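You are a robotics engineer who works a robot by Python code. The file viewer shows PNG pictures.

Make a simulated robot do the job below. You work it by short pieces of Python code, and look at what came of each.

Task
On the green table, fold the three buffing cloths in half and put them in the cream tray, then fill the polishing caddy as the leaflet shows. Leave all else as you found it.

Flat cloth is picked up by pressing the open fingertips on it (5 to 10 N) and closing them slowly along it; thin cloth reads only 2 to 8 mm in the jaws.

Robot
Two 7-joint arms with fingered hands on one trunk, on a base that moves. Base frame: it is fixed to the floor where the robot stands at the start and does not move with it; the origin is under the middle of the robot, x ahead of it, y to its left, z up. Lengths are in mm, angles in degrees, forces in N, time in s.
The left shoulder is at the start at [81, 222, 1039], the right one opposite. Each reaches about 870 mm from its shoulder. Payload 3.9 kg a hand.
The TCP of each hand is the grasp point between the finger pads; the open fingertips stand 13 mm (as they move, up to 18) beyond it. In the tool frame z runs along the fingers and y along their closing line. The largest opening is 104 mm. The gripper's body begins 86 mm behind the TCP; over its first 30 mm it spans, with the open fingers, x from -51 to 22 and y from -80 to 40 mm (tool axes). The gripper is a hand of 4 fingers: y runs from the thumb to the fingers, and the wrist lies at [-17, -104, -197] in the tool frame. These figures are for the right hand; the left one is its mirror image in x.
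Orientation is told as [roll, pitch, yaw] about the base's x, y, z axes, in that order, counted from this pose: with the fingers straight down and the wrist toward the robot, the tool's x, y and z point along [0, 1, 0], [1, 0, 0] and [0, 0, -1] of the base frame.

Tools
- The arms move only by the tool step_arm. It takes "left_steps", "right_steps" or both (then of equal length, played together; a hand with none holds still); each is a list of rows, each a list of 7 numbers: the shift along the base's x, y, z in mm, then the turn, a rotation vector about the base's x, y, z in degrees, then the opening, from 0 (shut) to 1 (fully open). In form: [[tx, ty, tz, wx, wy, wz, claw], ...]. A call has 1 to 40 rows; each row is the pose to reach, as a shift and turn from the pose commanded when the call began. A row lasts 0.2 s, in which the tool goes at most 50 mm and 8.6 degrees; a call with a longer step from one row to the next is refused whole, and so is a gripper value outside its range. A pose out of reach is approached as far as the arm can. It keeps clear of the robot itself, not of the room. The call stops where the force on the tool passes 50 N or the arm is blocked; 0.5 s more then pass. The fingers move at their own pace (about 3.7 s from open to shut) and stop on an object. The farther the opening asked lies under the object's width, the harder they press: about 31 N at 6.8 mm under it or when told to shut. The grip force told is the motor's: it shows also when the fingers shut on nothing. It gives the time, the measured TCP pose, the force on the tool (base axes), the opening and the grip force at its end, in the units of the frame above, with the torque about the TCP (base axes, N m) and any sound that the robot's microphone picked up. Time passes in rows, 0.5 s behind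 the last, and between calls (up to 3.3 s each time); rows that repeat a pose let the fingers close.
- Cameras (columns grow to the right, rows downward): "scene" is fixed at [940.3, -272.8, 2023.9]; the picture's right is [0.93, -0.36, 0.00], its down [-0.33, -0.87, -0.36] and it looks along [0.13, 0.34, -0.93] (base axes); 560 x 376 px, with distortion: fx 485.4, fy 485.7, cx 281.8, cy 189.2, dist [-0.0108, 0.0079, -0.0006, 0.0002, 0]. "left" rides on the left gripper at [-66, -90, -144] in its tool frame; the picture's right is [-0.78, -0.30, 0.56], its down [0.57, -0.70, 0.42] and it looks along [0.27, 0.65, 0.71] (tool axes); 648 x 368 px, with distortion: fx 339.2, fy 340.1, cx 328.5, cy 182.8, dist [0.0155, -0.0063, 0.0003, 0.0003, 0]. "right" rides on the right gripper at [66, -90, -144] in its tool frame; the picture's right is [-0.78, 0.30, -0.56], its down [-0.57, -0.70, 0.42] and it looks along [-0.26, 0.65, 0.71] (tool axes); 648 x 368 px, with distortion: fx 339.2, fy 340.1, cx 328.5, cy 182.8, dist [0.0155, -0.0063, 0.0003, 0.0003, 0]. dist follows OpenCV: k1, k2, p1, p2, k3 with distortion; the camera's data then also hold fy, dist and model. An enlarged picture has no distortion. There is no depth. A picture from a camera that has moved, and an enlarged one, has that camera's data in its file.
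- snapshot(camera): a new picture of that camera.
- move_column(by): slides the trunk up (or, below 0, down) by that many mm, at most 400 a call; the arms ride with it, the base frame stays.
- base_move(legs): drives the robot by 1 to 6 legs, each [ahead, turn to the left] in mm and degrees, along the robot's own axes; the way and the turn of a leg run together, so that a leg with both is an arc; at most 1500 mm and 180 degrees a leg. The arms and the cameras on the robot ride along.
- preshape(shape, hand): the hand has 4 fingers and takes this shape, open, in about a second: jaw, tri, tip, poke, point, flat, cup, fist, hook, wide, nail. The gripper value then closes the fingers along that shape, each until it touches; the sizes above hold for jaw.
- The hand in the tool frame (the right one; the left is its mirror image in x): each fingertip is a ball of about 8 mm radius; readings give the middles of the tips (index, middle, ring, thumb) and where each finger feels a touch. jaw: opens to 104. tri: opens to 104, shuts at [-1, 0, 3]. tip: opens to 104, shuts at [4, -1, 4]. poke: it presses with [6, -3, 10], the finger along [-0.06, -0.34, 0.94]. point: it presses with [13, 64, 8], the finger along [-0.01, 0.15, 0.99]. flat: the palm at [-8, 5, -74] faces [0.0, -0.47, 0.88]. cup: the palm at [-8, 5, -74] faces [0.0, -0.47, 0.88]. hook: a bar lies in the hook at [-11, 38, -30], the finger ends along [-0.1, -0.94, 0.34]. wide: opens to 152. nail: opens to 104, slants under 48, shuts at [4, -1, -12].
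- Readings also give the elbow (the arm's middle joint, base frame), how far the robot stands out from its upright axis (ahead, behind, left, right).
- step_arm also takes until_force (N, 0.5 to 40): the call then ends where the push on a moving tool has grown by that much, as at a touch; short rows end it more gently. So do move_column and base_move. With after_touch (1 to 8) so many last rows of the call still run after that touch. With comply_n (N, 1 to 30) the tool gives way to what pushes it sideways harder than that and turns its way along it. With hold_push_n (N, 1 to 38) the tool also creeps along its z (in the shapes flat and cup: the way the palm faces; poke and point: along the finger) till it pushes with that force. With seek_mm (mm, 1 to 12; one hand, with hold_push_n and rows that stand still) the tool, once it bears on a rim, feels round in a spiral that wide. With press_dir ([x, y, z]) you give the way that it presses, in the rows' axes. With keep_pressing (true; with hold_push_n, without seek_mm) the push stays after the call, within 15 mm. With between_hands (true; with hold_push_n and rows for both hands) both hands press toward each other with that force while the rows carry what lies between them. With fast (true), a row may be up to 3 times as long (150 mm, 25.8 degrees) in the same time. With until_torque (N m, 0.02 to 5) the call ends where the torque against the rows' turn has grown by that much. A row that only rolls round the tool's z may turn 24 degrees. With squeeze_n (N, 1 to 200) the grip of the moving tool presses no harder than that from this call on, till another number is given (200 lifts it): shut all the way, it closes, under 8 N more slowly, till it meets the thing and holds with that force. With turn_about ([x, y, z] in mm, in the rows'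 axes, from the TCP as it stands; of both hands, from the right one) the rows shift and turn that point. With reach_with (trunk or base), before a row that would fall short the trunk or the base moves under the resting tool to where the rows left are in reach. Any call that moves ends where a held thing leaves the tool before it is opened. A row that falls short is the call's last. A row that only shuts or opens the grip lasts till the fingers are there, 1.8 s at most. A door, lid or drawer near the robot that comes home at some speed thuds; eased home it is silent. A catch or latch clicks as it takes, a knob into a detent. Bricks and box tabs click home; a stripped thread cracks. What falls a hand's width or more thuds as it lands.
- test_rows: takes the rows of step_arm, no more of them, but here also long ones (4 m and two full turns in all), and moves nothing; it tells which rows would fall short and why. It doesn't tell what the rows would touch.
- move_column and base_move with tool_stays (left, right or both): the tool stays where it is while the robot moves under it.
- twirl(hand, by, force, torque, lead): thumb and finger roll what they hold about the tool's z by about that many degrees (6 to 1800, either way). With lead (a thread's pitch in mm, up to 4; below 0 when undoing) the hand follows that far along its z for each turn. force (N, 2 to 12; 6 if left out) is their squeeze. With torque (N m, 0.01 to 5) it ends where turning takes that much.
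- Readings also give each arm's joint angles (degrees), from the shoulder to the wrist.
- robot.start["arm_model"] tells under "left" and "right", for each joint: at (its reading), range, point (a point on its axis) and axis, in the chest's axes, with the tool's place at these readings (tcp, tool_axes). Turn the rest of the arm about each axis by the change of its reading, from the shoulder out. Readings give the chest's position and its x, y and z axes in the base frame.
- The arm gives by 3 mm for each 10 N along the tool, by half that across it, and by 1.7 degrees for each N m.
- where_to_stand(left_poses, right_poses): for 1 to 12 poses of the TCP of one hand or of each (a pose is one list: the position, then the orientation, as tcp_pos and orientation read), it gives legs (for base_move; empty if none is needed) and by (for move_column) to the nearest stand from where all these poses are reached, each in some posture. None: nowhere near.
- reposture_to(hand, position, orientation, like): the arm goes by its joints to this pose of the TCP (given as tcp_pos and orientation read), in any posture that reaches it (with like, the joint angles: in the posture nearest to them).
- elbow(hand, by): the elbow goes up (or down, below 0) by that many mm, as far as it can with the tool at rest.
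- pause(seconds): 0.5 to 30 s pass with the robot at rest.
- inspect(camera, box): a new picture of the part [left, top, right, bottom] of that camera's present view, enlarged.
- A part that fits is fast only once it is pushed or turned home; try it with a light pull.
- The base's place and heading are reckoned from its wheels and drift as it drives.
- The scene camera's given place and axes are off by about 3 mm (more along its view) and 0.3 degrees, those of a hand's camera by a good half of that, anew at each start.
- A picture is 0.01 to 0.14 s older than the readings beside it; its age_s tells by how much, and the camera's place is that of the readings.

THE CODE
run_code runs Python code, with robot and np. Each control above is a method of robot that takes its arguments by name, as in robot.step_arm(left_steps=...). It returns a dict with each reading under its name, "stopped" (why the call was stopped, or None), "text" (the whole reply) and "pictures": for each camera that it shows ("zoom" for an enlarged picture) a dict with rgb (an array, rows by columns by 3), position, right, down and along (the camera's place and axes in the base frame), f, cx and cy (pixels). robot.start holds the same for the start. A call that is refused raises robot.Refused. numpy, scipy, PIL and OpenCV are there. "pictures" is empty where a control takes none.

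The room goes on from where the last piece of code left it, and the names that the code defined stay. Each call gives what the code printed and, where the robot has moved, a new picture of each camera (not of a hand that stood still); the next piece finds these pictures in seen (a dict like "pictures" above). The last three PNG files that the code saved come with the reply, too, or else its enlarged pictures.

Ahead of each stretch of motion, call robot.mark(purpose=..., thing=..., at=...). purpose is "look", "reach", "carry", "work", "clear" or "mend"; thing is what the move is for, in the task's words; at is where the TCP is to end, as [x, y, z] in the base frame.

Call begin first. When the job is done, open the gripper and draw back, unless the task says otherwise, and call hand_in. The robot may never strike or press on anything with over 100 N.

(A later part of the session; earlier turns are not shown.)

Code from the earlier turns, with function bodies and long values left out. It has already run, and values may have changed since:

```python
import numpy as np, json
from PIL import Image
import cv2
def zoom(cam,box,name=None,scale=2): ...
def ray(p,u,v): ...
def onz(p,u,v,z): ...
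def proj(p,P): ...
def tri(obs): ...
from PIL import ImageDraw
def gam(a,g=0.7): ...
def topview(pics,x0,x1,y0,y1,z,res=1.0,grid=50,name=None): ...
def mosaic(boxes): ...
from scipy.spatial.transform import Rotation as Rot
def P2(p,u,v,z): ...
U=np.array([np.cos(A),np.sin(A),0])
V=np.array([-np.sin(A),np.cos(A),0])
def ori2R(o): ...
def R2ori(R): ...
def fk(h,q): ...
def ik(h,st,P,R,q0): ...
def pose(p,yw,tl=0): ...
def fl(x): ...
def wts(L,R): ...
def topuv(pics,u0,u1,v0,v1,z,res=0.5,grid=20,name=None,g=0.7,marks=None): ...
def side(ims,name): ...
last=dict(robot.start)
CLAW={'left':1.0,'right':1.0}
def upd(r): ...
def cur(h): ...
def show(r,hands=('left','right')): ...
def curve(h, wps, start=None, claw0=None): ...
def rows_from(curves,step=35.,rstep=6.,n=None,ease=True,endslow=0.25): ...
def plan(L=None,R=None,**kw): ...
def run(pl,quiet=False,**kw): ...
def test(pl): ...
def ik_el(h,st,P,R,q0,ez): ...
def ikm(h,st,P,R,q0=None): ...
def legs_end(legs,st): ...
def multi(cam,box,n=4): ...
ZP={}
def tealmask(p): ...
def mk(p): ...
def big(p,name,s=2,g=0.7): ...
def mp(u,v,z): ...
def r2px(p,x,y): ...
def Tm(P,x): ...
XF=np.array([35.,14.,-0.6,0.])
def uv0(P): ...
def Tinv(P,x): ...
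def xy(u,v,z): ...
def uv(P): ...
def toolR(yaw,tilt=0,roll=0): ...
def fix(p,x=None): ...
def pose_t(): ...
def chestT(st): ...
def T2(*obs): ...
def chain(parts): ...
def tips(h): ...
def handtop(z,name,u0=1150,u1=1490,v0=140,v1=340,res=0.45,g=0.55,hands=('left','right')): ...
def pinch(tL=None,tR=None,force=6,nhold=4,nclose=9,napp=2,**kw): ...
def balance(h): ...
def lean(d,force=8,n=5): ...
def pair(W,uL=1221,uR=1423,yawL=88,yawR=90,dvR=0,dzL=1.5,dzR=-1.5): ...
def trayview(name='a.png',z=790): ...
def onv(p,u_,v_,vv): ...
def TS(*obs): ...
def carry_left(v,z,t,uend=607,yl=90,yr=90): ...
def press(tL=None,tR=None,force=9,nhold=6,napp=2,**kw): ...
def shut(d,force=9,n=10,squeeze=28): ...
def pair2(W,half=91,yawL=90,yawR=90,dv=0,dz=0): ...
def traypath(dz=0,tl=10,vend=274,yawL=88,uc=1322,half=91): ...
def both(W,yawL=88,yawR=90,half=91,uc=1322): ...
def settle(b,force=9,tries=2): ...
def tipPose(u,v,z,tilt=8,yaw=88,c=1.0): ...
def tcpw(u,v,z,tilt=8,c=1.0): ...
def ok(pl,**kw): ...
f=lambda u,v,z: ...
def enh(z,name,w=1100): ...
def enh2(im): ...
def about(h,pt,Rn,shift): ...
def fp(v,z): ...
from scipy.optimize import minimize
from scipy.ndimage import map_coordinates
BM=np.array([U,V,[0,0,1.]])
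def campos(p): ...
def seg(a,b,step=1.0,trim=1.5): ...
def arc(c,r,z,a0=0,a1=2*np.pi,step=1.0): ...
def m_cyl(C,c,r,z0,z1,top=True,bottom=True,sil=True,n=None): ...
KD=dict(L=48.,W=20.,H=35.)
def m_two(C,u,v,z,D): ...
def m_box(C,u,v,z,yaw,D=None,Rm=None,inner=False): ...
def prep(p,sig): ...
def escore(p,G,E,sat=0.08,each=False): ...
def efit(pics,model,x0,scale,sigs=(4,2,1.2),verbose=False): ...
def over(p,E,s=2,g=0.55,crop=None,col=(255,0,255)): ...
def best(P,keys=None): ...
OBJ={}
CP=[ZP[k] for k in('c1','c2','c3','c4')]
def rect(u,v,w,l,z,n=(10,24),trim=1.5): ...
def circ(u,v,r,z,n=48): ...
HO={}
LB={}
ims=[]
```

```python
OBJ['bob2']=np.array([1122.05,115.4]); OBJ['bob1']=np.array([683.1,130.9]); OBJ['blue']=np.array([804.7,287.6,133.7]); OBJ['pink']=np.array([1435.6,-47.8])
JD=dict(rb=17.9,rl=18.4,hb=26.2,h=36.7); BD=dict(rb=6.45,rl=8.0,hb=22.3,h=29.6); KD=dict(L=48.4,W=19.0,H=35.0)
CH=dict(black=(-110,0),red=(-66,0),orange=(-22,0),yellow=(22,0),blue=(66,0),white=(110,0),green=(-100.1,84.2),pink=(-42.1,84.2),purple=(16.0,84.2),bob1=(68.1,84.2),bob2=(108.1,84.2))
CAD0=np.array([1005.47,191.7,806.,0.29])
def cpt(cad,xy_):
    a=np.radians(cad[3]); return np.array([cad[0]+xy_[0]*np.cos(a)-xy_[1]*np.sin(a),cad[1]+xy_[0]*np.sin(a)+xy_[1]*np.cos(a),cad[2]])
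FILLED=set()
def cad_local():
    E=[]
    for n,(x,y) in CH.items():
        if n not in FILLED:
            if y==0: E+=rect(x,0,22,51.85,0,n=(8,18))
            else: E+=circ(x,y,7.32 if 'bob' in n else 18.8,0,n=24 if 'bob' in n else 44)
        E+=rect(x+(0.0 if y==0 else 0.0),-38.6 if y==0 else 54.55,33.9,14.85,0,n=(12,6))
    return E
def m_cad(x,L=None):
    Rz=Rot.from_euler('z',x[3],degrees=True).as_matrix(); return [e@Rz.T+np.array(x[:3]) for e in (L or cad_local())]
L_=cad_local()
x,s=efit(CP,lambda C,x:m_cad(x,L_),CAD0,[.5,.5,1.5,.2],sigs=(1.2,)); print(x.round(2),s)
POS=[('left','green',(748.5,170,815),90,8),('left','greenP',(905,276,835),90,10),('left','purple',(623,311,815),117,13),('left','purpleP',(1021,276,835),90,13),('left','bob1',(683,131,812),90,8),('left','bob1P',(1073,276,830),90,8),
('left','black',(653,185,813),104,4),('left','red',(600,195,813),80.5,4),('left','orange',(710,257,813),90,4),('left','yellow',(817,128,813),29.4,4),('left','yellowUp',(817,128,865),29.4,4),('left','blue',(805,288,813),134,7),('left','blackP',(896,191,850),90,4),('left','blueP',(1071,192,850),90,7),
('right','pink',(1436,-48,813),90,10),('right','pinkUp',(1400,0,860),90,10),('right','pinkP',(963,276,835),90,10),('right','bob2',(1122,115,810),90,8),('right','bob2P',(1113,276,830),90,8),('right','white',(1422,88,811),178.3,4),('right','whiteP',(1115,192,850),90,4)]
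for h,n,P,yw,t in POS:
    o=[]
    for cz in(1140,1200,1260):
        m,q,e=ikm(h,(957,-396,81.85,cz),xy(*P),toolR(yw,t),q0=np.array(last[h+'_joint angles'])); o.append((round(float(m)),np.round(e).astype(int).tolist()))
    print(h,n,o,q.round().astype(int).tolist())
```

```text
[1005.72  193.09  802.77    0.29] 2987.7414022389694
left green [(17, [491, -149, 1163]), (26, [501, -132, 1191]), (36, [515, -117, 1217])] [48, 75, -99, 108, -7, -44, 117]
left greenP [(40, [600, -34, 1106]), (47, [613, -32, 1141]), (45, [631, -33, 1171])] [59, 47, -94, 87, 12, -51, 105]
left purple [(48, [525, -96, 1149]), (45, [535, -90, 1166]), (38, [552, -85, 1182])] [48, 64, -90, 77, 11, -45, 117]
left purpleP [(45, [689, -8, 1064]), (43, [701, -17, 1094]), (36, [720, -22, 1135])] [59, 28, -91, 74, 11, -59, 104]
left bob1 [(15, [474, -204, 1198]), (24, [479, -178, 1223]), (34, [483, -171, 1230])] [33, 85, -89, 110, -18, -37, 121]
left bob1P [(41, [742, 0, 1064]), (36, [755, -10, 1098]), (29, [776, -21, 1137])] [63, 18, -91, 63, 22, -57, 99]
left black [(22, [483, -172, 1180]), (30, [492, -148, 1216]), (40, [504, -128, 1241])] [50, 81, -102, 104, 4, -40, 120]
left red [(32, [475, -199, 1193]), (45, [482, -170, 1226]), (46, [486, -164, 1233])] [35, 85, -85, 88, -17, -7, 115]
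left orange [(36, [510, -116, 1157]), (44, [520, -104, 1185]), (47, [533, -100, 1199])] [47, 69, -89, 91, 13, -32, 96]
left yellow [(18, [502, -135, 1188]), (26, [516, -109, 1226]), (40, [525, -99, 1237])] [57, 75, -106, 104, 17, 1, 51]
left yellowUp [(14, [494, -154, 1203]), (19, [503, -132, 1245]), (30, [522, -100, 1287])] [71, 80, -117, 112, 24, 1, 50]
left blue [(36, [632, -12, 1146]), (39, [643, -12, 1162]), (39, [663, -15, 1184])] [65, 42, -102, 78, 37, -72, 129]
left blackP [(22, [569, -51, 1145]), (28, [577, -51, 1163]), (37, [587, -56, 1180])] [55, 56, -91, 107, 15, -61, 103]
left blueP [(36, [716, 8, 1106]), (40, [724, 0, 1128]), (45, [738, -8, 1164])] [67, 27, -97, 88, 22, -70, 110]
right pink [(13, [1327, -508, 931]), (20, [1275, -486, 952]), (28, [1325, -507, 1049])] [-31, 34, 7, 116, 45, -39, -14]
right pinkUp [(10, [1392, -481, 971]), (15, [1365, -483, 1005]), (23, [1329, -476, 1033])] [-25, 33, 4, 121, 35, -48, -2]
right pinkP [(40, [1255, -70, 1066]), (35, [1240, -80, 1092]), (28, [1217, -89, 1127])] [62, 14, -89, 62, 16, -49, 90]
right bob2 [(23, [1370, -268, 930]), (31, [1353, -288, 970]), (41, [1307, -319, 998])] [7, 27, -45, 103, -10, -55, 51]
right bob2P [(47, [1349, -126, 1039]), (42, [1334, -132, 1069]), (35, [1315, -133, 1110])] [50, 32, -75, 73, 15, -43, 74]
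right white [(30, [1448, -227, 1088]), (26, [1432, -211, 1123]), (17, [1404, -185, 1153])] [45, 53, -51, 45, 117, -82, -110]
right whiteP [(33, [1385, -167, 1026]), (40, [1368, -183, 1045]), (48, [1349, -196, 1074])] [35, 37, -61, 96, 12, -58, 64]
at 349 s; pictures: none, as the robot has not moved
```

```python
robot.mark(purpose='reach',thing='green CUT jar',at=fl(xy(742,168,815)))
r=upd(robot.move_column(by=70)); 
r=upd(robot.preshape(shape='tri',hand='left')); CLAW['left']=1.0
r=upd(robot.preshape(shape='tri',hand='right')); CLAW['right']=1.0
show(r); print(r['chest position'])
def gpose(h,u,v,z,yaw,tilt,off=(0,1.5,3.5)):
    Rm=toolR(yaw,tilt); o=np.array(off,float); return xy(u,v,z)-Rm@o,Rm
pg,Rg=gpose('left',742,169.5,811,90,8); pp,Rp=gpose('right',1434,-52,809,90,10)
L=[(xy(930,95,925),toolR(90,8),.7),(pg+[0,-12,55]+xy(30,0,0)-xy(0,0,0),Rg,.55),(pg+[0,0,32],Rg,.52)]
R=[(xy(1427,15,925),toolR(90,8),.7),(pp+[0,4,55],Rp,.55),(pp+[0,0,32],Rp,.52)]
pl=plan(L,R,step=34); print(ok(pl),len(pl['left_steps']))
```

```text
t 352.1 stopped None
left uv [1129.7   75.   970.2] ori [0.1, -5.7, 92.5] F [0.0, -0.6, -0.2] w 101.0 g 0.1 q [88, 27, -91, 115, 44, -92, 119] elb [774.0, 16.0, 1224.0]
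right uv [1421.8   60.   964.2] ori [0.2, -5.9, 93.1] F [0.0, -0.2, -0.1] w 95.0 g 0.0 q [-13, 67, 8, 124, 56, -57, 20] elb [1451.0, -413.0, 1100.0]
[1008.3, -318.1, 1209.4]
(True, 'every row is in reach') 14
at 352 s; pictures: scene, right, left
```

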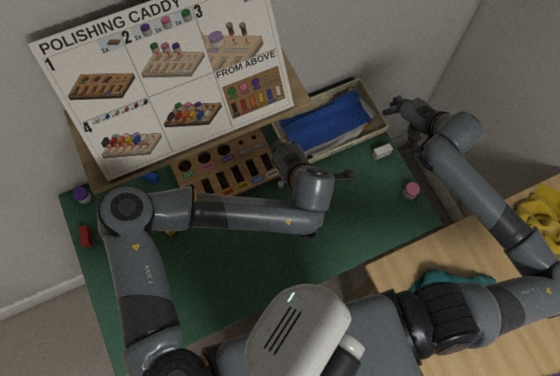

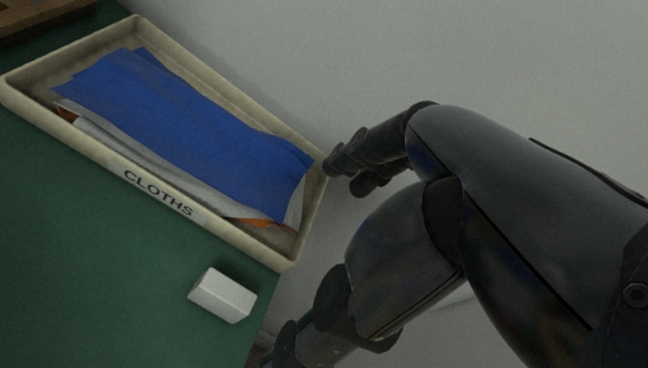

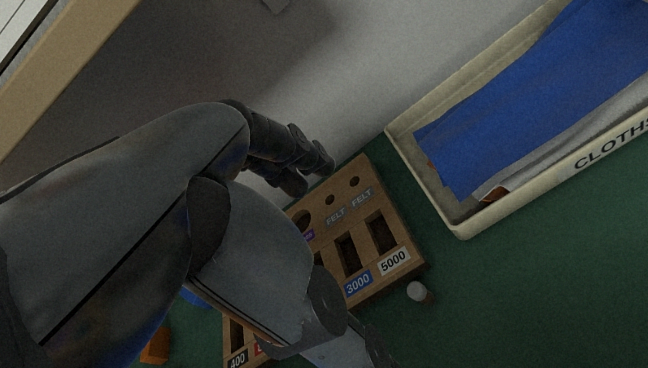

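```python
r=run(pl)
def look(h,P,w=150,n=2):
    s=robot.snapshot(camera=h)['pictures'][h]; q=proj(fix(s),mp(*P))[0]; hh=w*368/648
    x0=int(np.clip(q[0]-w/2,0,648-w)); y0=int(np.clip(q[1]-hh/2,0,368-hh))
    return fix(multi(h,[x0,y0,int(x0+w),int(y0+hh)],n))
def fitcyl(h,uv_,z,D,w=220,freez=True,p=None):
    p=p or look(h,(uv_[0],uv_[1],z+D['h']/2),w)
    C=campos(p); best_=None; G=prep(p,4)
    cand=[(escore(p,G,m_two(C,uv_[0]+a,uv_[1]+b,z,D)),a,b) for a in np.arange(-9,9.1,1.5) for b in np.arange(-9,9.1,1.5)]
    _,a,b=max(cand)
    x,s=efit([p],lambda C,x:m_two(C,x[0],x[1],z,D),[uv_[0]+a,uv_[1]+b],[1,1],sigs=(3,1.5))
    out=[x.round(2),round(s)]
    if freez:
        d=np.r_[x,z]-C; d/=-d[2]
        x2,s2=efit([p],lambda C,y:m_two(C,y[0]-d[0]*y[2],y[1]-d[1]*y[2],z+y[2],D),[x[0],x[1],0],[.4,.4,2],sigs=(1.5,))
        out+=[np.r_[x2[0]-d[0]*x2[2],x2[1]-d[1]*x2[2],z+x2[2]].round(2),round(s2)]
    print(h,out); return x,p,over(p,m_two(C,x[0],x[1],z,D),1.15,g=0.5)
xg,p1,i1=fitcyl('left',(742,169.5),782,JD); xp,p2,i2=fitcyl('right',(1434,-52),780,JD)
side([i1,i2],'a.png')
```

```text
t 355.6 stopped None
left uv [742.  167.9 846.2] ori [-0.2, -8.2, 93.3] F [0.0, -0.6, 0.1] w 50.4 g 0.1 q [65, 86, -110, 121, 0, -44, 115] elb [503.0, -126.0, 1237.0]
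right uv [1433.8  -53.9  844.1] ori [-0.3, -9.7, 92.8] F [0.1, -0.5, 0.0] w 52.3 g 0.1 q [-40, 51, 11, 128, 46, -37, 5] elb [1381.0, -531.0, 1073.0]
   left joints allow a turn about the tool's z of [360.0, -100.0]
   right joints allow a turn about the tool's z of [140.0, -210.0]
left [array([744.18, 168.36]), 156, array([745.08, 166.4 , 785.59]), 187]
right [array([1432.68,  -50.61]), 149, array([1431.71,  -52.55,  783.44]), 195]
at 356 s; pictures: scene, right, left, a.png
```

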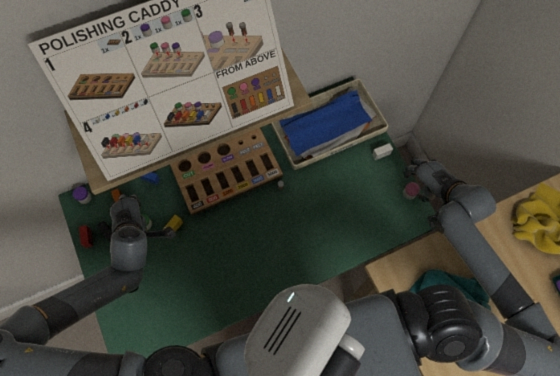

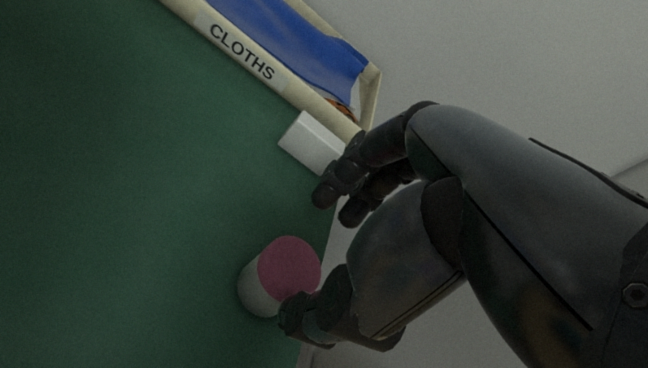

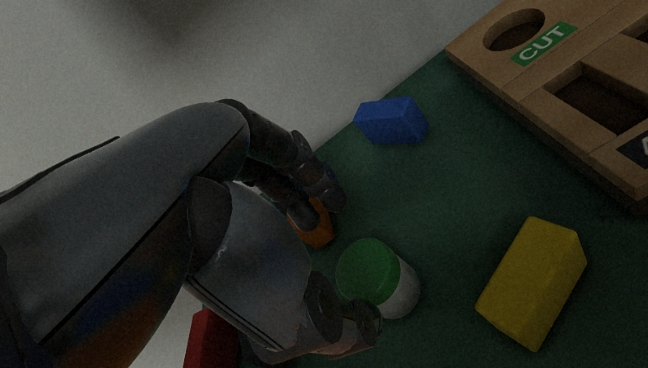

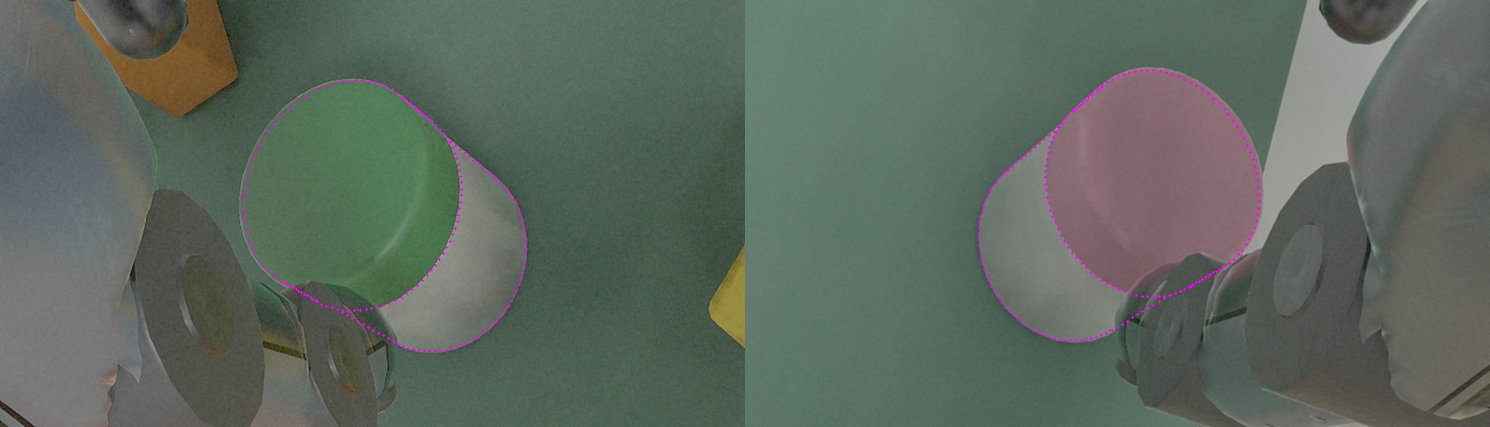

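```python
py=look('left',(812,127,800),240); pbk=look('left',(800,286,800),170); pc=fix(multi('left',[420,0,648,230],2))
def shiftfit(p,mdl,x0,rng=9,st=1.5):
    G=prep(p,4); C=campos(p)
    _,a,b=max((escore(p,G,mdl(C,np.array(x0,float)+np.r_[a,b,np.zeros(len(x0)-2)])),a,b) for a in np.arange(-rng,rng+.1,st) for b in np.arange(-rng,rng+.1,st))
    return np.array(x0,float)+np.r_[a,b,np.zeros(len(x0)-2)]
ims=[]
for zt in(781,784):
    mdl=lambda C,x:m_two(C,x[0],x[1],zt,dict(rb=x[2],rl=x[3],hb=x[4],h=x[5]))
    x,s=efit([p1],mdl,[744.2,168.4,18,18.6,26.5,37.5],[.5,.5,.2,.2,.5,.5],sigs=(2,1.2)); print(zt,'green',x.round(2),round(s)); g_=x
    mdl=lambda C,x:m_box(C,x[0],x[1],zt,x[2],dict(L=x[3],W=x[4],H=x[5]))
    x,s=efit([py],mdl,shiftfit(py,mdl,[812,127,29.4,48.8,19,35]),[.7,.7,1,.5,.4,.7],sigs=(3,1.5,1.2)); print(zt,'yellow',x.round(2),round(s)); y_=x
    if zt==781: ims.append(over(py,mdl(campos(py),x),1.1,g=.5))
    x,s=efit([pbk],mdl,shiftfit(pbk,mdl,[800,286,133.7,48.8,19,35]),[.7,.7,1,.5,.4,.7],sigs=(3,1.5,1.2)); print(zt,'blue',x.round(2),round(s))
    if zt==781: ims.append(over(pbk,mdl(campos(pbk),x),1.1,g=.5))
    print('dist g-y',np.linalg.norm(g_[:2]-y_[:2]),np.linalg.norm(OBJ['green']-OBJ['yellow'][:2]))
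side(ims,'a.png')
mdl=lambda C,x:m_cad(x,L_)
x,s=efit([pc],mdl,shiftfit(pc,mdl,[1001,190,806,0.3]),[.7,.7,1,.3],sigs=(3,1.5,1.2)); print('caddy',x.round(2),round(s),cpt(x,CH['green']))
over(pc,mdl(None,x),2.2,g=.5).save('b.png')
```

```text
781 green [743.61 168.9   18.32  18.78  26.96  37.76] 185
781 yellow [812.99 126.64  29.53  49.49  19.11  35.4 ] 178
781 blue [801.12 290.07 134.5   49.61  19.02  33.89] 120
dist g-y 81.24518072482549 80.14934799475449
784 green [744.59 167.22  18.04  18.5   26.53  37.15] 185
784 yellow [812.91 125.6   29.53  48.73  18.83  34.84] 178
784 blue [801.23 286.51 134.49  48.84  18.73  33.37] 120
dist g-y 80.00011347032338 80.14934799475449
caddy [1004.91  193.34  807.73   -0.32] 141 [905.27812114 278.09700283 807.727989  ]
at 356 s; pictures: a.png, b.png
```

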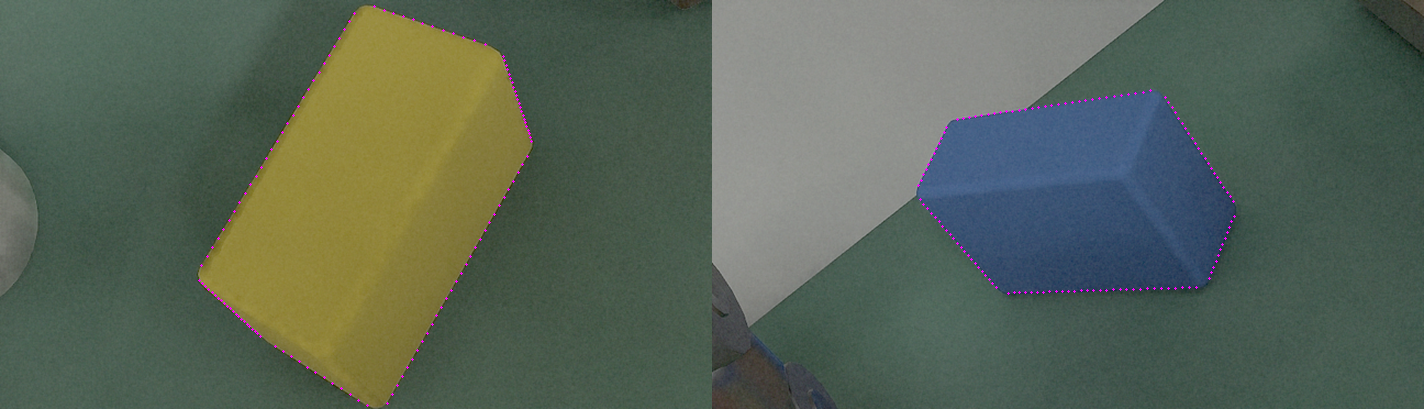

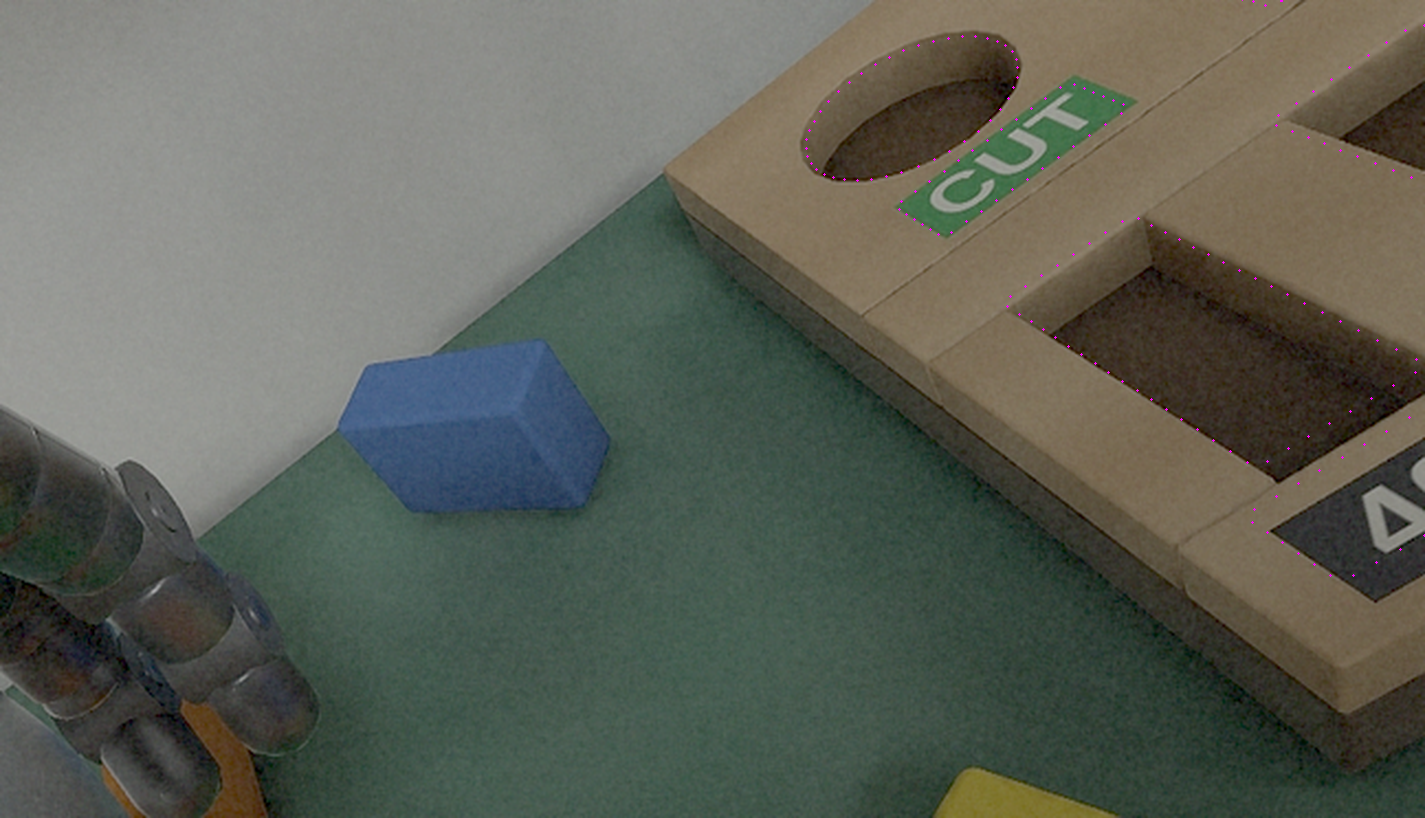

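```python
JD=dict(rb=18.1,rl=18.55,hb=26.65,h=37.3); KD=dict(L=48.95,W=18.9,H=35.0)
xp,p2,i2=fitcyl('right',(1432.6,-50.6),780.5,JD,p=p2)
pg,Rg=gpose('left',744.3,167.7,811.5,90,8); pp,Rp=gpose('right',xp[0],xp[1],809.5,90,10)
def down_close(T,n=5,nclose=2,squeeze=10):
    # T: {hand:(pos,R)}
    W={h:[(p+[0,0,0.55*(cur(h)[0][2]-p[2])],Rm,CLAW[h]),(p,Rm,CLAW[h])] for h,(p,Rm) in T.items()}
    pl=plan(W.get('left'),W.get('right'),n=n)
    for k in pl:
        l=pl[k][-1]; pl[k]+= [list(l)]+[l[:6]+[0.]]*nclose
    o=ok(pl)
    if not o[0]: print(o); return None
    r=run(pl,squeeze_n=squeeze)
    for h in T: print(h,r[h+'_fingertips'],r.get(h+'_touch'))
    return r
robot.mark(purpose='reach',thing='green CUT jar and pink POLISH jar',at=fl(pg))
r=down_close({'left':(pg,Rg),'right':(pp,Rp)})
GR={h:cur(h) for h in('left','right')}
x1,p1,i1=fitcyl('left',(744.3,167.7),783.1,JD); x2,p2,i2=fitcyl('right',xp,780.7,JD)
side([i1,i2],'a.png')
```

```text
right [array([1432.63,  -50.82]), 190, array([1432.4 ,  -51.3 ,  781.28]), 193]
t 359.1 stopped None
left uv [744.5 165.4 814.7] ori [0.0, -7.7, 92.8] F [0.1, -0.3, 0.0] w 28.1 g 10.1 q [64, 82, -112, 117, -4, -44, 119] elb [511.0, -114.0, 1222.0]
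right uv [1432.9  -53.3  813.3] ori [-0.1, -10.4, 92.7] F [0.1, -0.6, -0.1] w 27.8 g 8.6 q [-39, 49, 7, 124, 44, -34, 3] elb [1374.0, -528.0, 1059.0]
   left_mean force [0.12, -0.3, 0.02]
   left_touch [[-6.4, 15.3, 5.0], [8.9, 17.5, 3.9], None, [0.8, -18.9, 3.9]]
   right_mean force [0.03, -0.43, -0.06]
   right_touch [[7.2, 17.0, 4.3], [-7.9, 15.7, 1.8], None, [-0.3, -18.9, 4.6]]
   left joints allow a turn about the tool's z of [360.0, -110.0]
   right joints allow a turn about the tool's z of [110.0, -210.0]
left [[-9.7, 20.4, 4.0], [11.0, 21.9, 3.8], [29.4, -7.3, -62.1], [0.3, -25.1, 2.7]] [[-6.4, 15.3, 5.0], [8.9, 17.5, 3.9], None, [0.8, -18.9, 3.9]]
right [[9.6, 22.3, 3.6], [-10.8, 20.7, 2.5], [-30.9, -7.2, -61.4], [-0.1, -24.9, 3.1]] [[7.2, 17.0, 4.3], [-7.9, 15.7, 1.8], None, [-0.3, -18.9, 4.6]]
left [array([743.56, 162.85]), 148, array([743.61, 162.77, 783.23]), 148]
right [array([1433.06,  -51.01]), 138, array([1432.73,  -51.89,  781.8 ]), 141]
at 359 s; pictures: scene, right, left, a.png
```

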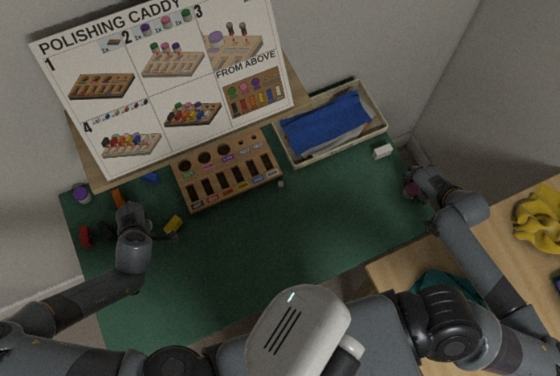

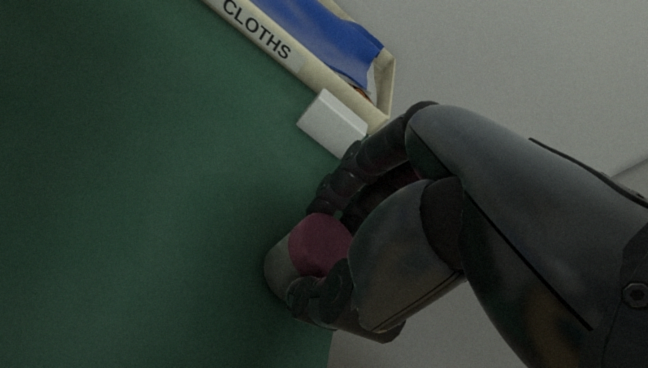

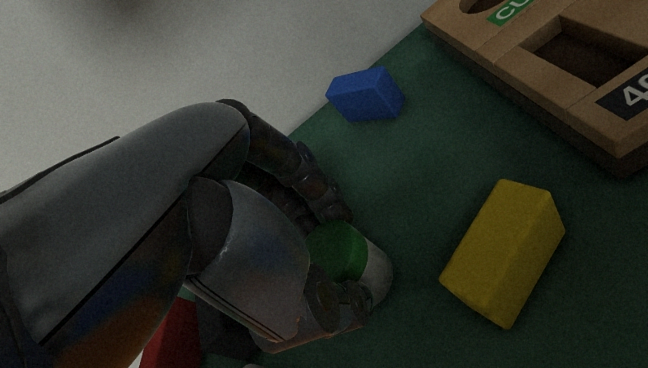

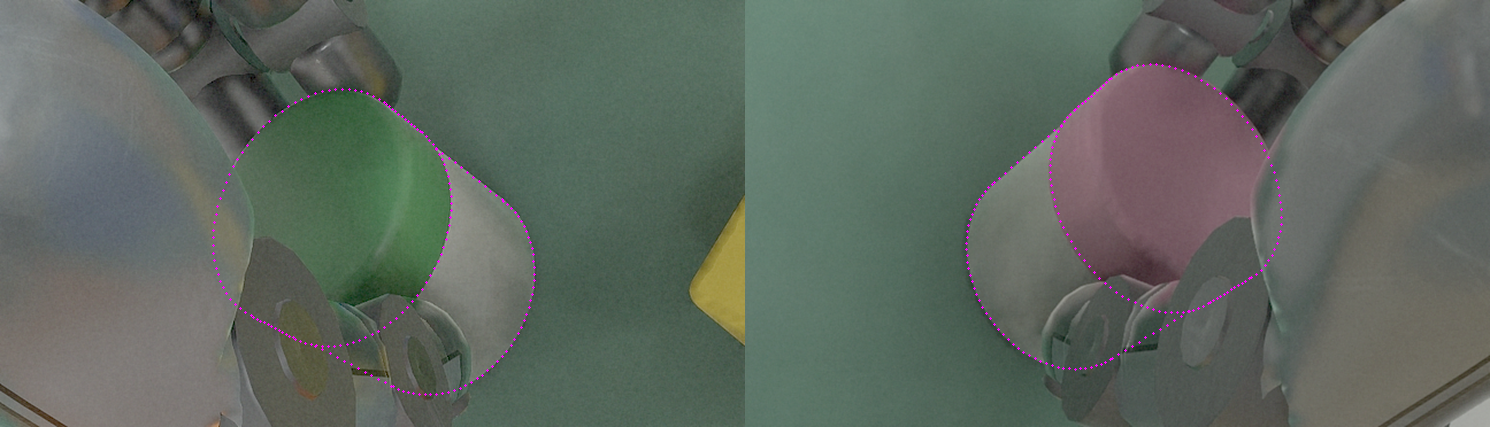

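```python
INH={}
def sethold(h,u,v,z,Ro=None):
    p,Rc=cur(h); INH[h]=dict(o=Rc.T@(xy(u,v,z)-p),R=Rc.T@(Rot.from_euler('z',3.55+XF[2],degrees=True).as_matrix()@(np.eye(3) if Ro is None else Ro))); print(h,'in hand',INH[h]['o'].round(2))
def opose(h,u,v,z,yaw=0,c=0):
    # TCP pose that puts the held thing upright, its bottom centre at u,v,z, turned to yaw (map)
    Rm=Rot.from_euler('z',yaw+3.55+XF[2],degrees=True).as_matrix()@INH[h]['R'].T
    return (xy(u,v,z)-Rm@INH[h]['o'],Rm,c)
def opos(h):
    p,Rc=cur(h); Ro=Rot.from_euler('z',-3.55-XF[2],degrees=True).as_matrix()@Rc@INH[h]['R']
    return uv0(Tinv(p+Rc@INH[h]['o'],XF)),Ro
sethold('left',743.6,162.8,783.2); sethold('right',1432.9,-51.4,781.3)
L=[opose('left',745,163,803),opose('left',775,178,826),opose('left',860,232,826),opose('left',899,269,819),opose('left',903,274,812)]
R=[opose('right',1432,-51,801),opose('right',1410,-35,828),opose('right',1330,20,835),opose('right',1280,55,836),opose('right',1270,62,836)]
pl=plan(L,R,step=26); o=ok(pl); print(o,len(pl['left_steps']))
def cadfit(h,x0,pics=None,rng=6):
    pics=pics or [fix(multi(h,b,2)) for b in ([[300,0,648,198],[300,170,648,368]] if h=='left' else [[0,0,348,198],[0,170,348,368]])]
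    Lc=cad_local(); mdl=lambda C,x:m_cad(x,Lc)
    Gs=[prep(p,3) for p in pics]; Cm=campos(pics[0]); x0=np.array(x0,float)
    tgt=opos(h)[0]; d=tgt-Cm; d/=-d[2]
    c=[]
    for dz in(-2,0,2):
        for a in np.arange(-rng,rng+.1,1.5):
            for b in np.arange(-rng,rng+.1,1.5):
                x=x0+[a-d[0]*dz,b-d[1]*dz,dz,0]; E=m_cad(x,Lc); E=[np.vstack(E[i:i+1]) for i in range(len(E))]
                c.append((sum(escore_fast(p,G,x,Lc) for p,G in zip(pics,Gs)),tuple(x)))
    x=np.array(max(c)[1])
    for sg in(2.5,1.2):
        Gs=[prep(p,sg) for p in pics]; sc_=np.array([.5,.5,.8,.25])*sg/2
        s=minimize(lambda y:-sum(escore_fast(p,G,x+y*sc_,Lc) for p,G in zip(pics,Gs)),np.zeros(4),method='Nelder-Mead',options=dict(initial_simplex=np.vstack([np.zeros(4),np.eye(4)]),xatol=.02,fatol=.02,maxfev=800))
        x=x+s.x*sc_
    print(h,'caddy',x.round(2),round(-s.fun)); return x,pics
_LC={}
def escore_fast(p,G,x,Lc,sat=0.08):
    k=id(Lc)
    if k not in _LC or _LC[k][2] is not Lc:
        T=np.vstack([np.gradient(e,axis=0) for e in Lc]); _LC[k]=(np.vstack(Lc),T/np.linalg.norm(T,axis=1)[:,None],Lc)
    P,T,_=_LC[k]; Rz=Rot.from_euler('z',x[3],degrees=True).as_matrix(); P=P@Rz.T+x[:3]; T=T@Rz.T
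    q=proj(p,P@BM); h,w=p['rgb'].shape[:2]; m=(q[:,0]>1)&(q[:,0]<w-2)&(q[:,1]>1)&(q[:,1]<h-2)
    if m.sum()==0: return 0.
    q=q[m]; t=proj(p,(P[m]+.1*T[m])@BM)-q; t/=np.linalg.norm(t,axis=1)[:,None]
    gx=np.stack([map_coordinates(G[0][...,k],[q[:,1],q[:,0]],order=1) for k in range(3)],1); gy=np.stack([map_coordinates(G[1][...,k],[q[:,1],q[:,0]],order=1) for k in range(3)],1)
    return np.log1p(np.linalg.norm(-gx*t[:,1:2]+gy*t[:,0:1],axis=1)/sat).sum()
if o[0]:
    robot.mark(purpose='carry',thing='green CUT jar',at=fl(opose('left',903,274,795)[0]))
    r=run(pl)
    cl,pcs=cadfit('left',[1003.5,190.5,807,0.3])
    ob,_=opos('left'); print('jar by pose',ob.round(2),'hole',cpt(cl,CH['green']).round(2))
    x1,p1,i1=fitcyl('left',ob[:2],ob[2],JD)
    side([over(p,m_cad(cl),1.15,g=.5) for p in pcs],'a.png')
    over(p1,m_cad(cl)+m_two(campos(p1),*x1,ob[2],JD),2,g=.5).save('b.png')
```

```text
left in hand [ 0.89 -6.8  30.87]
right in hand [ 0.01 -3.89 31.82]
(True, 'every row is in reach') 11
t 361.8 stopped None
left uv [903.6 276.5 844.7] ori [0.0, -7.8, 92.8] F [0.0, -0.8, 1.8] w 28.1 g 10.1 q [75, 53, -107, 97, 24, -51, 109] elb [629.0, -13.0, 1200.0]
right uv [1269.9   60.1  868.5] ori [-0.1, -10.3, 92.9] F [0.3, -0.3, -0.6] w 28.8 g 10.2 q [-12, 37, -16, 129, 12, -59, 26] elb [1349.0, -414.0, 976.0]
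   left_touch [[-6.3, 15.3, 4.1], [9.4, 16.5, 3.1], None, [1.1, -18.7, 2.5]]
   right_touch [[7.0, 16.9, 2.9], [-7.3, 15.5, 3.3], None, [0.1, -18.2, 4.7]]
   left joints allow a turn about the tool's z of [130.0, -120.0]
   right joints allow a turn about the tool's z of [100.0, -230.0]
left caddy [1003.21  186.11  812.65    0.23] 329
jar by pose [902.73 273.91 813.2 ] hole [902.78 269.91 812.65]
left [array([903.03, 273.55]), 172, array([902.78, 274.08, 812.43]), 174]
at 362 s; pictures: scene, right, left, a.png, b.png
```

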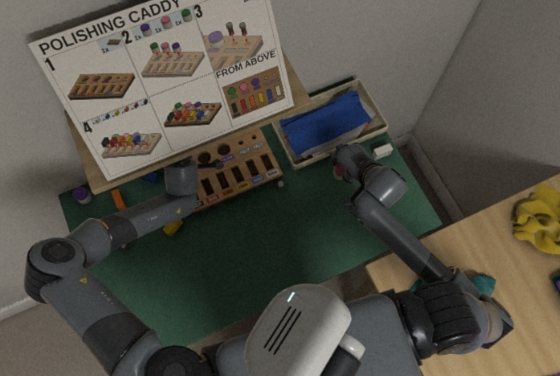

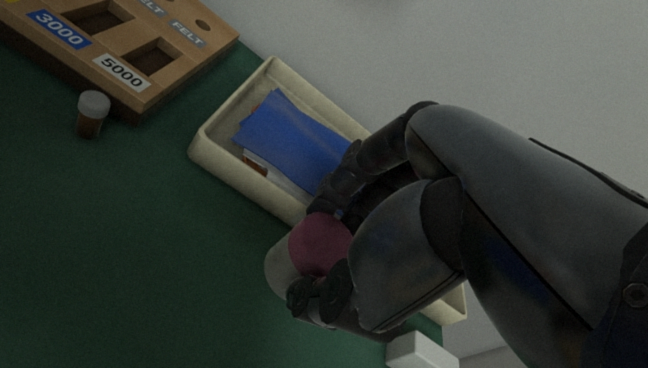

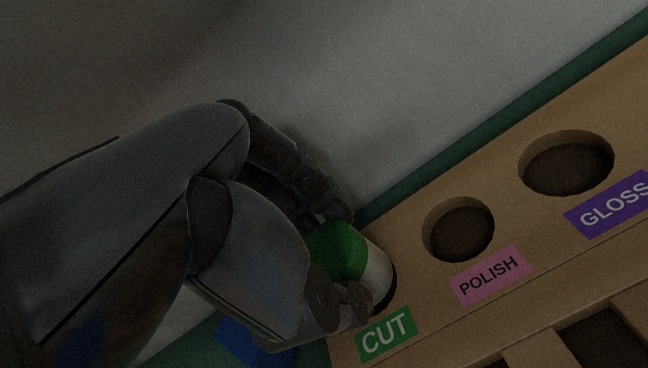

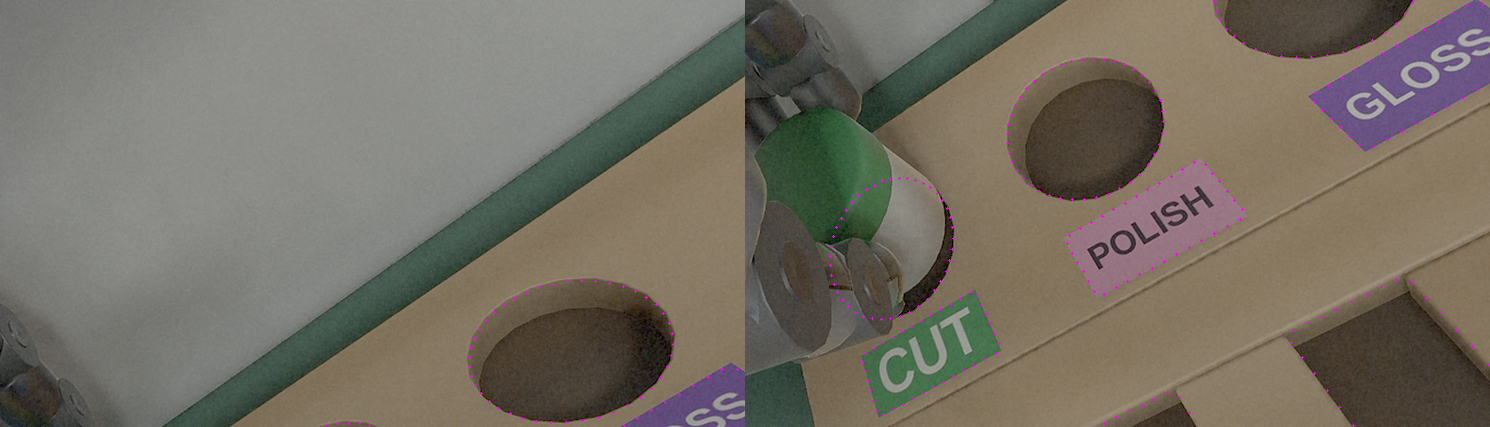

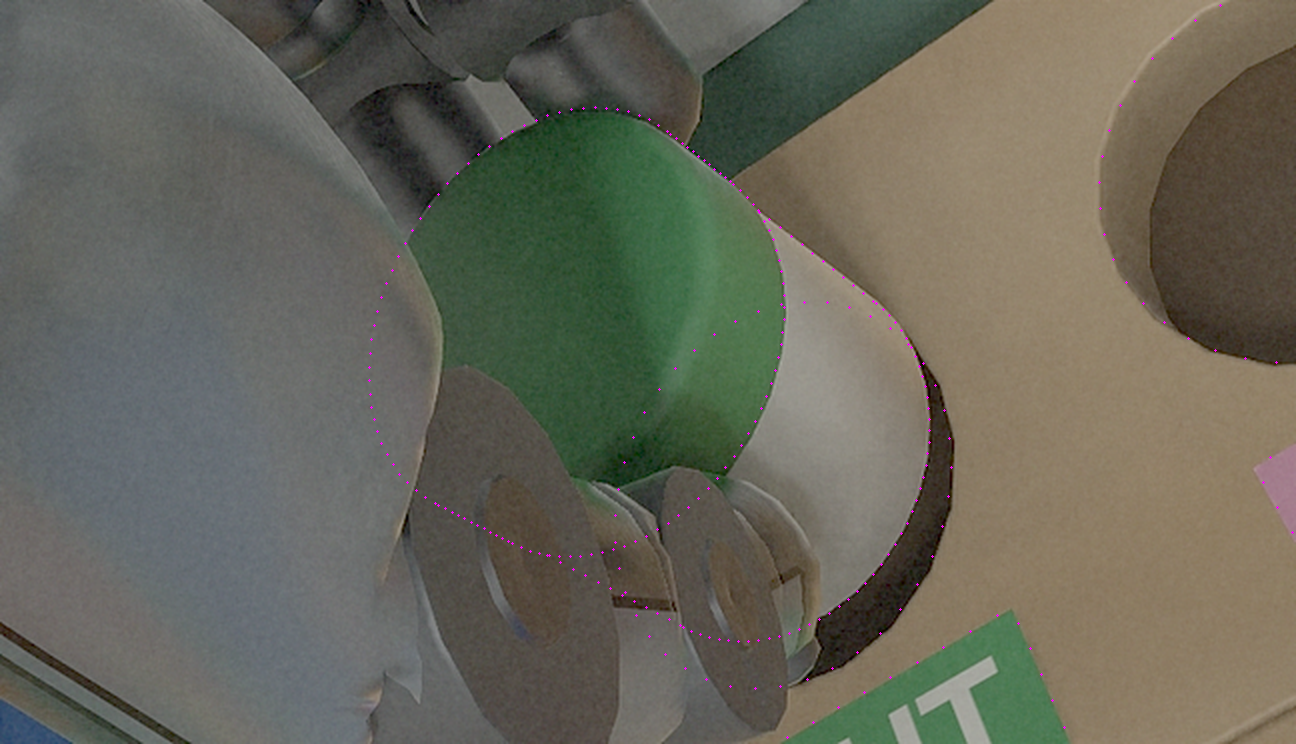

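```python
def vec(du,dv,dz): return xy(du,dv,dz)-xy(0,0,0)
def insert(h,du,dv,ztop,zb,dyaw=0,lift=None,force=3,depth=16,w=(0,0)):
    # shift by du,dv above the rim, then straight down; zb: present height of the thing's bottom
    c=CLAW[h]; z1=(ztop+1.5-zb) if lift is None else lift
    p,Rc=cur(h); ob=Rc@INH[h]['o']; rv=np.array([w[0],w[1],dyaw],float); dR=Rot.from_rotvec(rv,degrees=True).as_matrix()
    base=vec(du,dv,0)+ob-dR@ob
    rows=[fl([*(base*.6+[0,0,z1*.6 if z1<0 else z1]),*(rv*.6),c]),fl([*(base+[0,0,z1]),*rv,c])]
    z=z1
    for s in [1.0,1.5,2.0]+[2.5]*12:
        z-=s; rows.append(fl([*(base+[0,0,z]),*rv,c]))
        if z+zb<ztop-depth: break
    r=run({h+'_steps':rows},until_force=force)
    o,_=opos(h); print('bottom now',o.round(2),'sunk',round(ztop-o[2],1)); return r,ztop-o[2]
r,sk=insert('left',-0.1,-4.0,812.65,813.2,lift=1.5)
ob,_=opos('left'); p1=look('left',(ob[0],ob[1],ob[2]+20),220); over(p1,m_cad(cl),2,g=.5).save('a.png')
```

```text
t 364.4 stopped stopped in row 11 (left hand): the force on the tool changed by as much as was asked; the commanded pose now lies on the row's line, as far along as the tool got
left uv [903.5 273.  832.7] ori [0.0, -7.7, 92.8] F [0.2, -0.4, 1.0] w 29.0 g 9.7 q [74, 52, -107, 96, 22, -51, 110] elb [630.0, -14.0, 1192.0]
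   left_touch [[-6.3, 16.7, 3.9], [9.0, 17.8, 3.2], None, [0.8, -19.1, 2.2]]
   right_touch [[7.2, 16.4, 2.7], [-8.8, 15.5, 3.6], None, [0.1, -17.5, 3.8]]
   left joints allow a turn about the tool's z of [130.0, -120.0]
   stopped in row 11 (left hand) the force on the tool changed by as much as was asked; the commanded pose now lies on the row's line, as far along as the tool got
bottom now [902.65 270.36 801.2 ] sunk 11.5
at 364 s; pictures: scene, left, a.png
```

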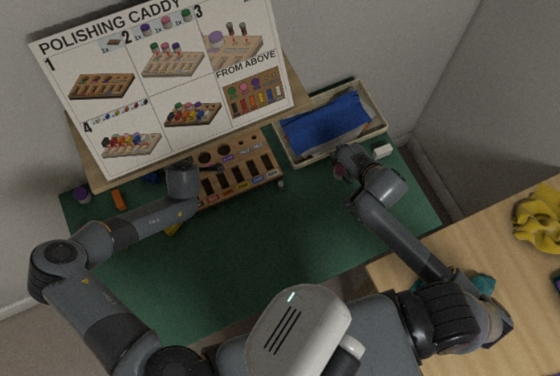

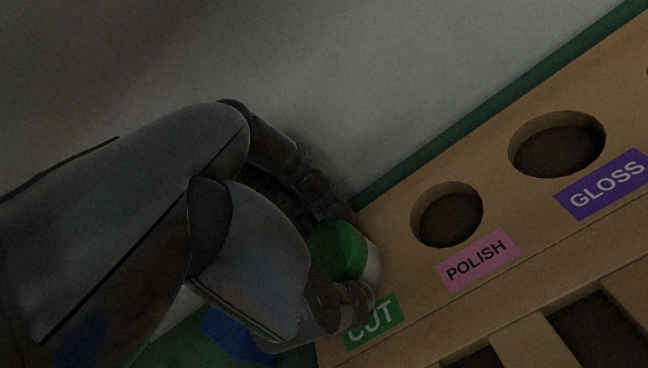

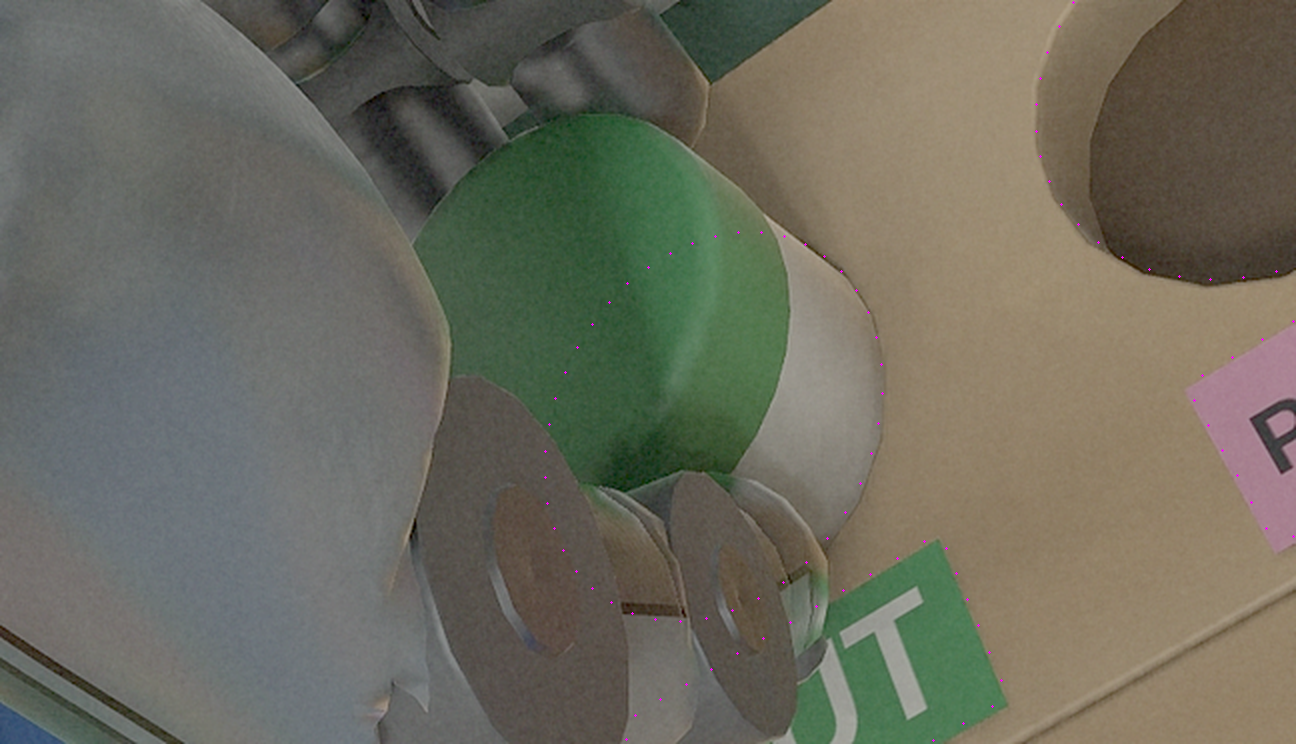

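```python
CADL=cl.copy(); FILLED.add('green')
def cadfit(h,x0,pics=None,rng=6,dzs=(-4,-2,0,2,4),tgt=None):
    pics=pics or [fix(multi(h,b,2)) for b in ([[340,60,648,235],[310,176,648,368]] if h=='left' else [[0,60,308,235],[0,176,338,368]])]
    Lc=cad_local(); Gs=[prep(p,3) for p in pics]; Cm=campos(pics[0]); x0=np.array(x0,float)
    d=(opos(h)[0] if tgt is None else np.array(tgt,float))-Cm; d/=-d[2]; c=[]
    for dz in dzs:
        for a in np.arange(-rng,rng+.1,1.5):
            for b in np.arange(-rng,rng+.1,1.5):
                x=x0+[a-d[0]*dz,b-d[1]*dz,dz,0]; c.append((sum(escore_fast(p,G,x,Lc) for p,G in zip(pics,Gs)),tuple(x)))
    c.sort(reverse=True); res=[]; GG={sg:[prep(p,sg) for p in pics] for sg in(2.5,1.2)}
    for _,x in c[:3]:
        x=np.array(x)
        for sg in(2.5,1.2):
            sc_=np.array([.5,.5,.8,.25])*sg/2
            s=minimize(lambda y:-sum(escore_fast(p,G,x+y*sc_,Lc) for p,G in zip(pics,GG[sg])),np.zeros(4),method='Nelder-Mead',options=dict(initial_simplex=np.vstack([np.zeros(4),np.eye(4)]),xatol=.02,fatol=.02,maxfev=800))
            x=x+s.x*sc_
        res.append((-s.fun,tuple(x)))
    s,x=max(res); x=np.array(x); print(h,'caddy',x.round(2),[round(a[0]) for a in res]); return x,pics
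pr=fix(multi('right',[0,0,260,147],2))
cr,_=cadfit('right',[1004,187,808,0.3],pics=[pr],tgt=(1100,200,808))
over(pr,m_cad(cr),2,g=.5).save('a.png'); print(cpt(cr,CH['pink']))
```

```text
right caddy [1002.33  186.79  808.25    0.29] [300, 297, 300]
[959.80231146 270.77856673 808.24788707]
at 364 s; pictures: a.png
```

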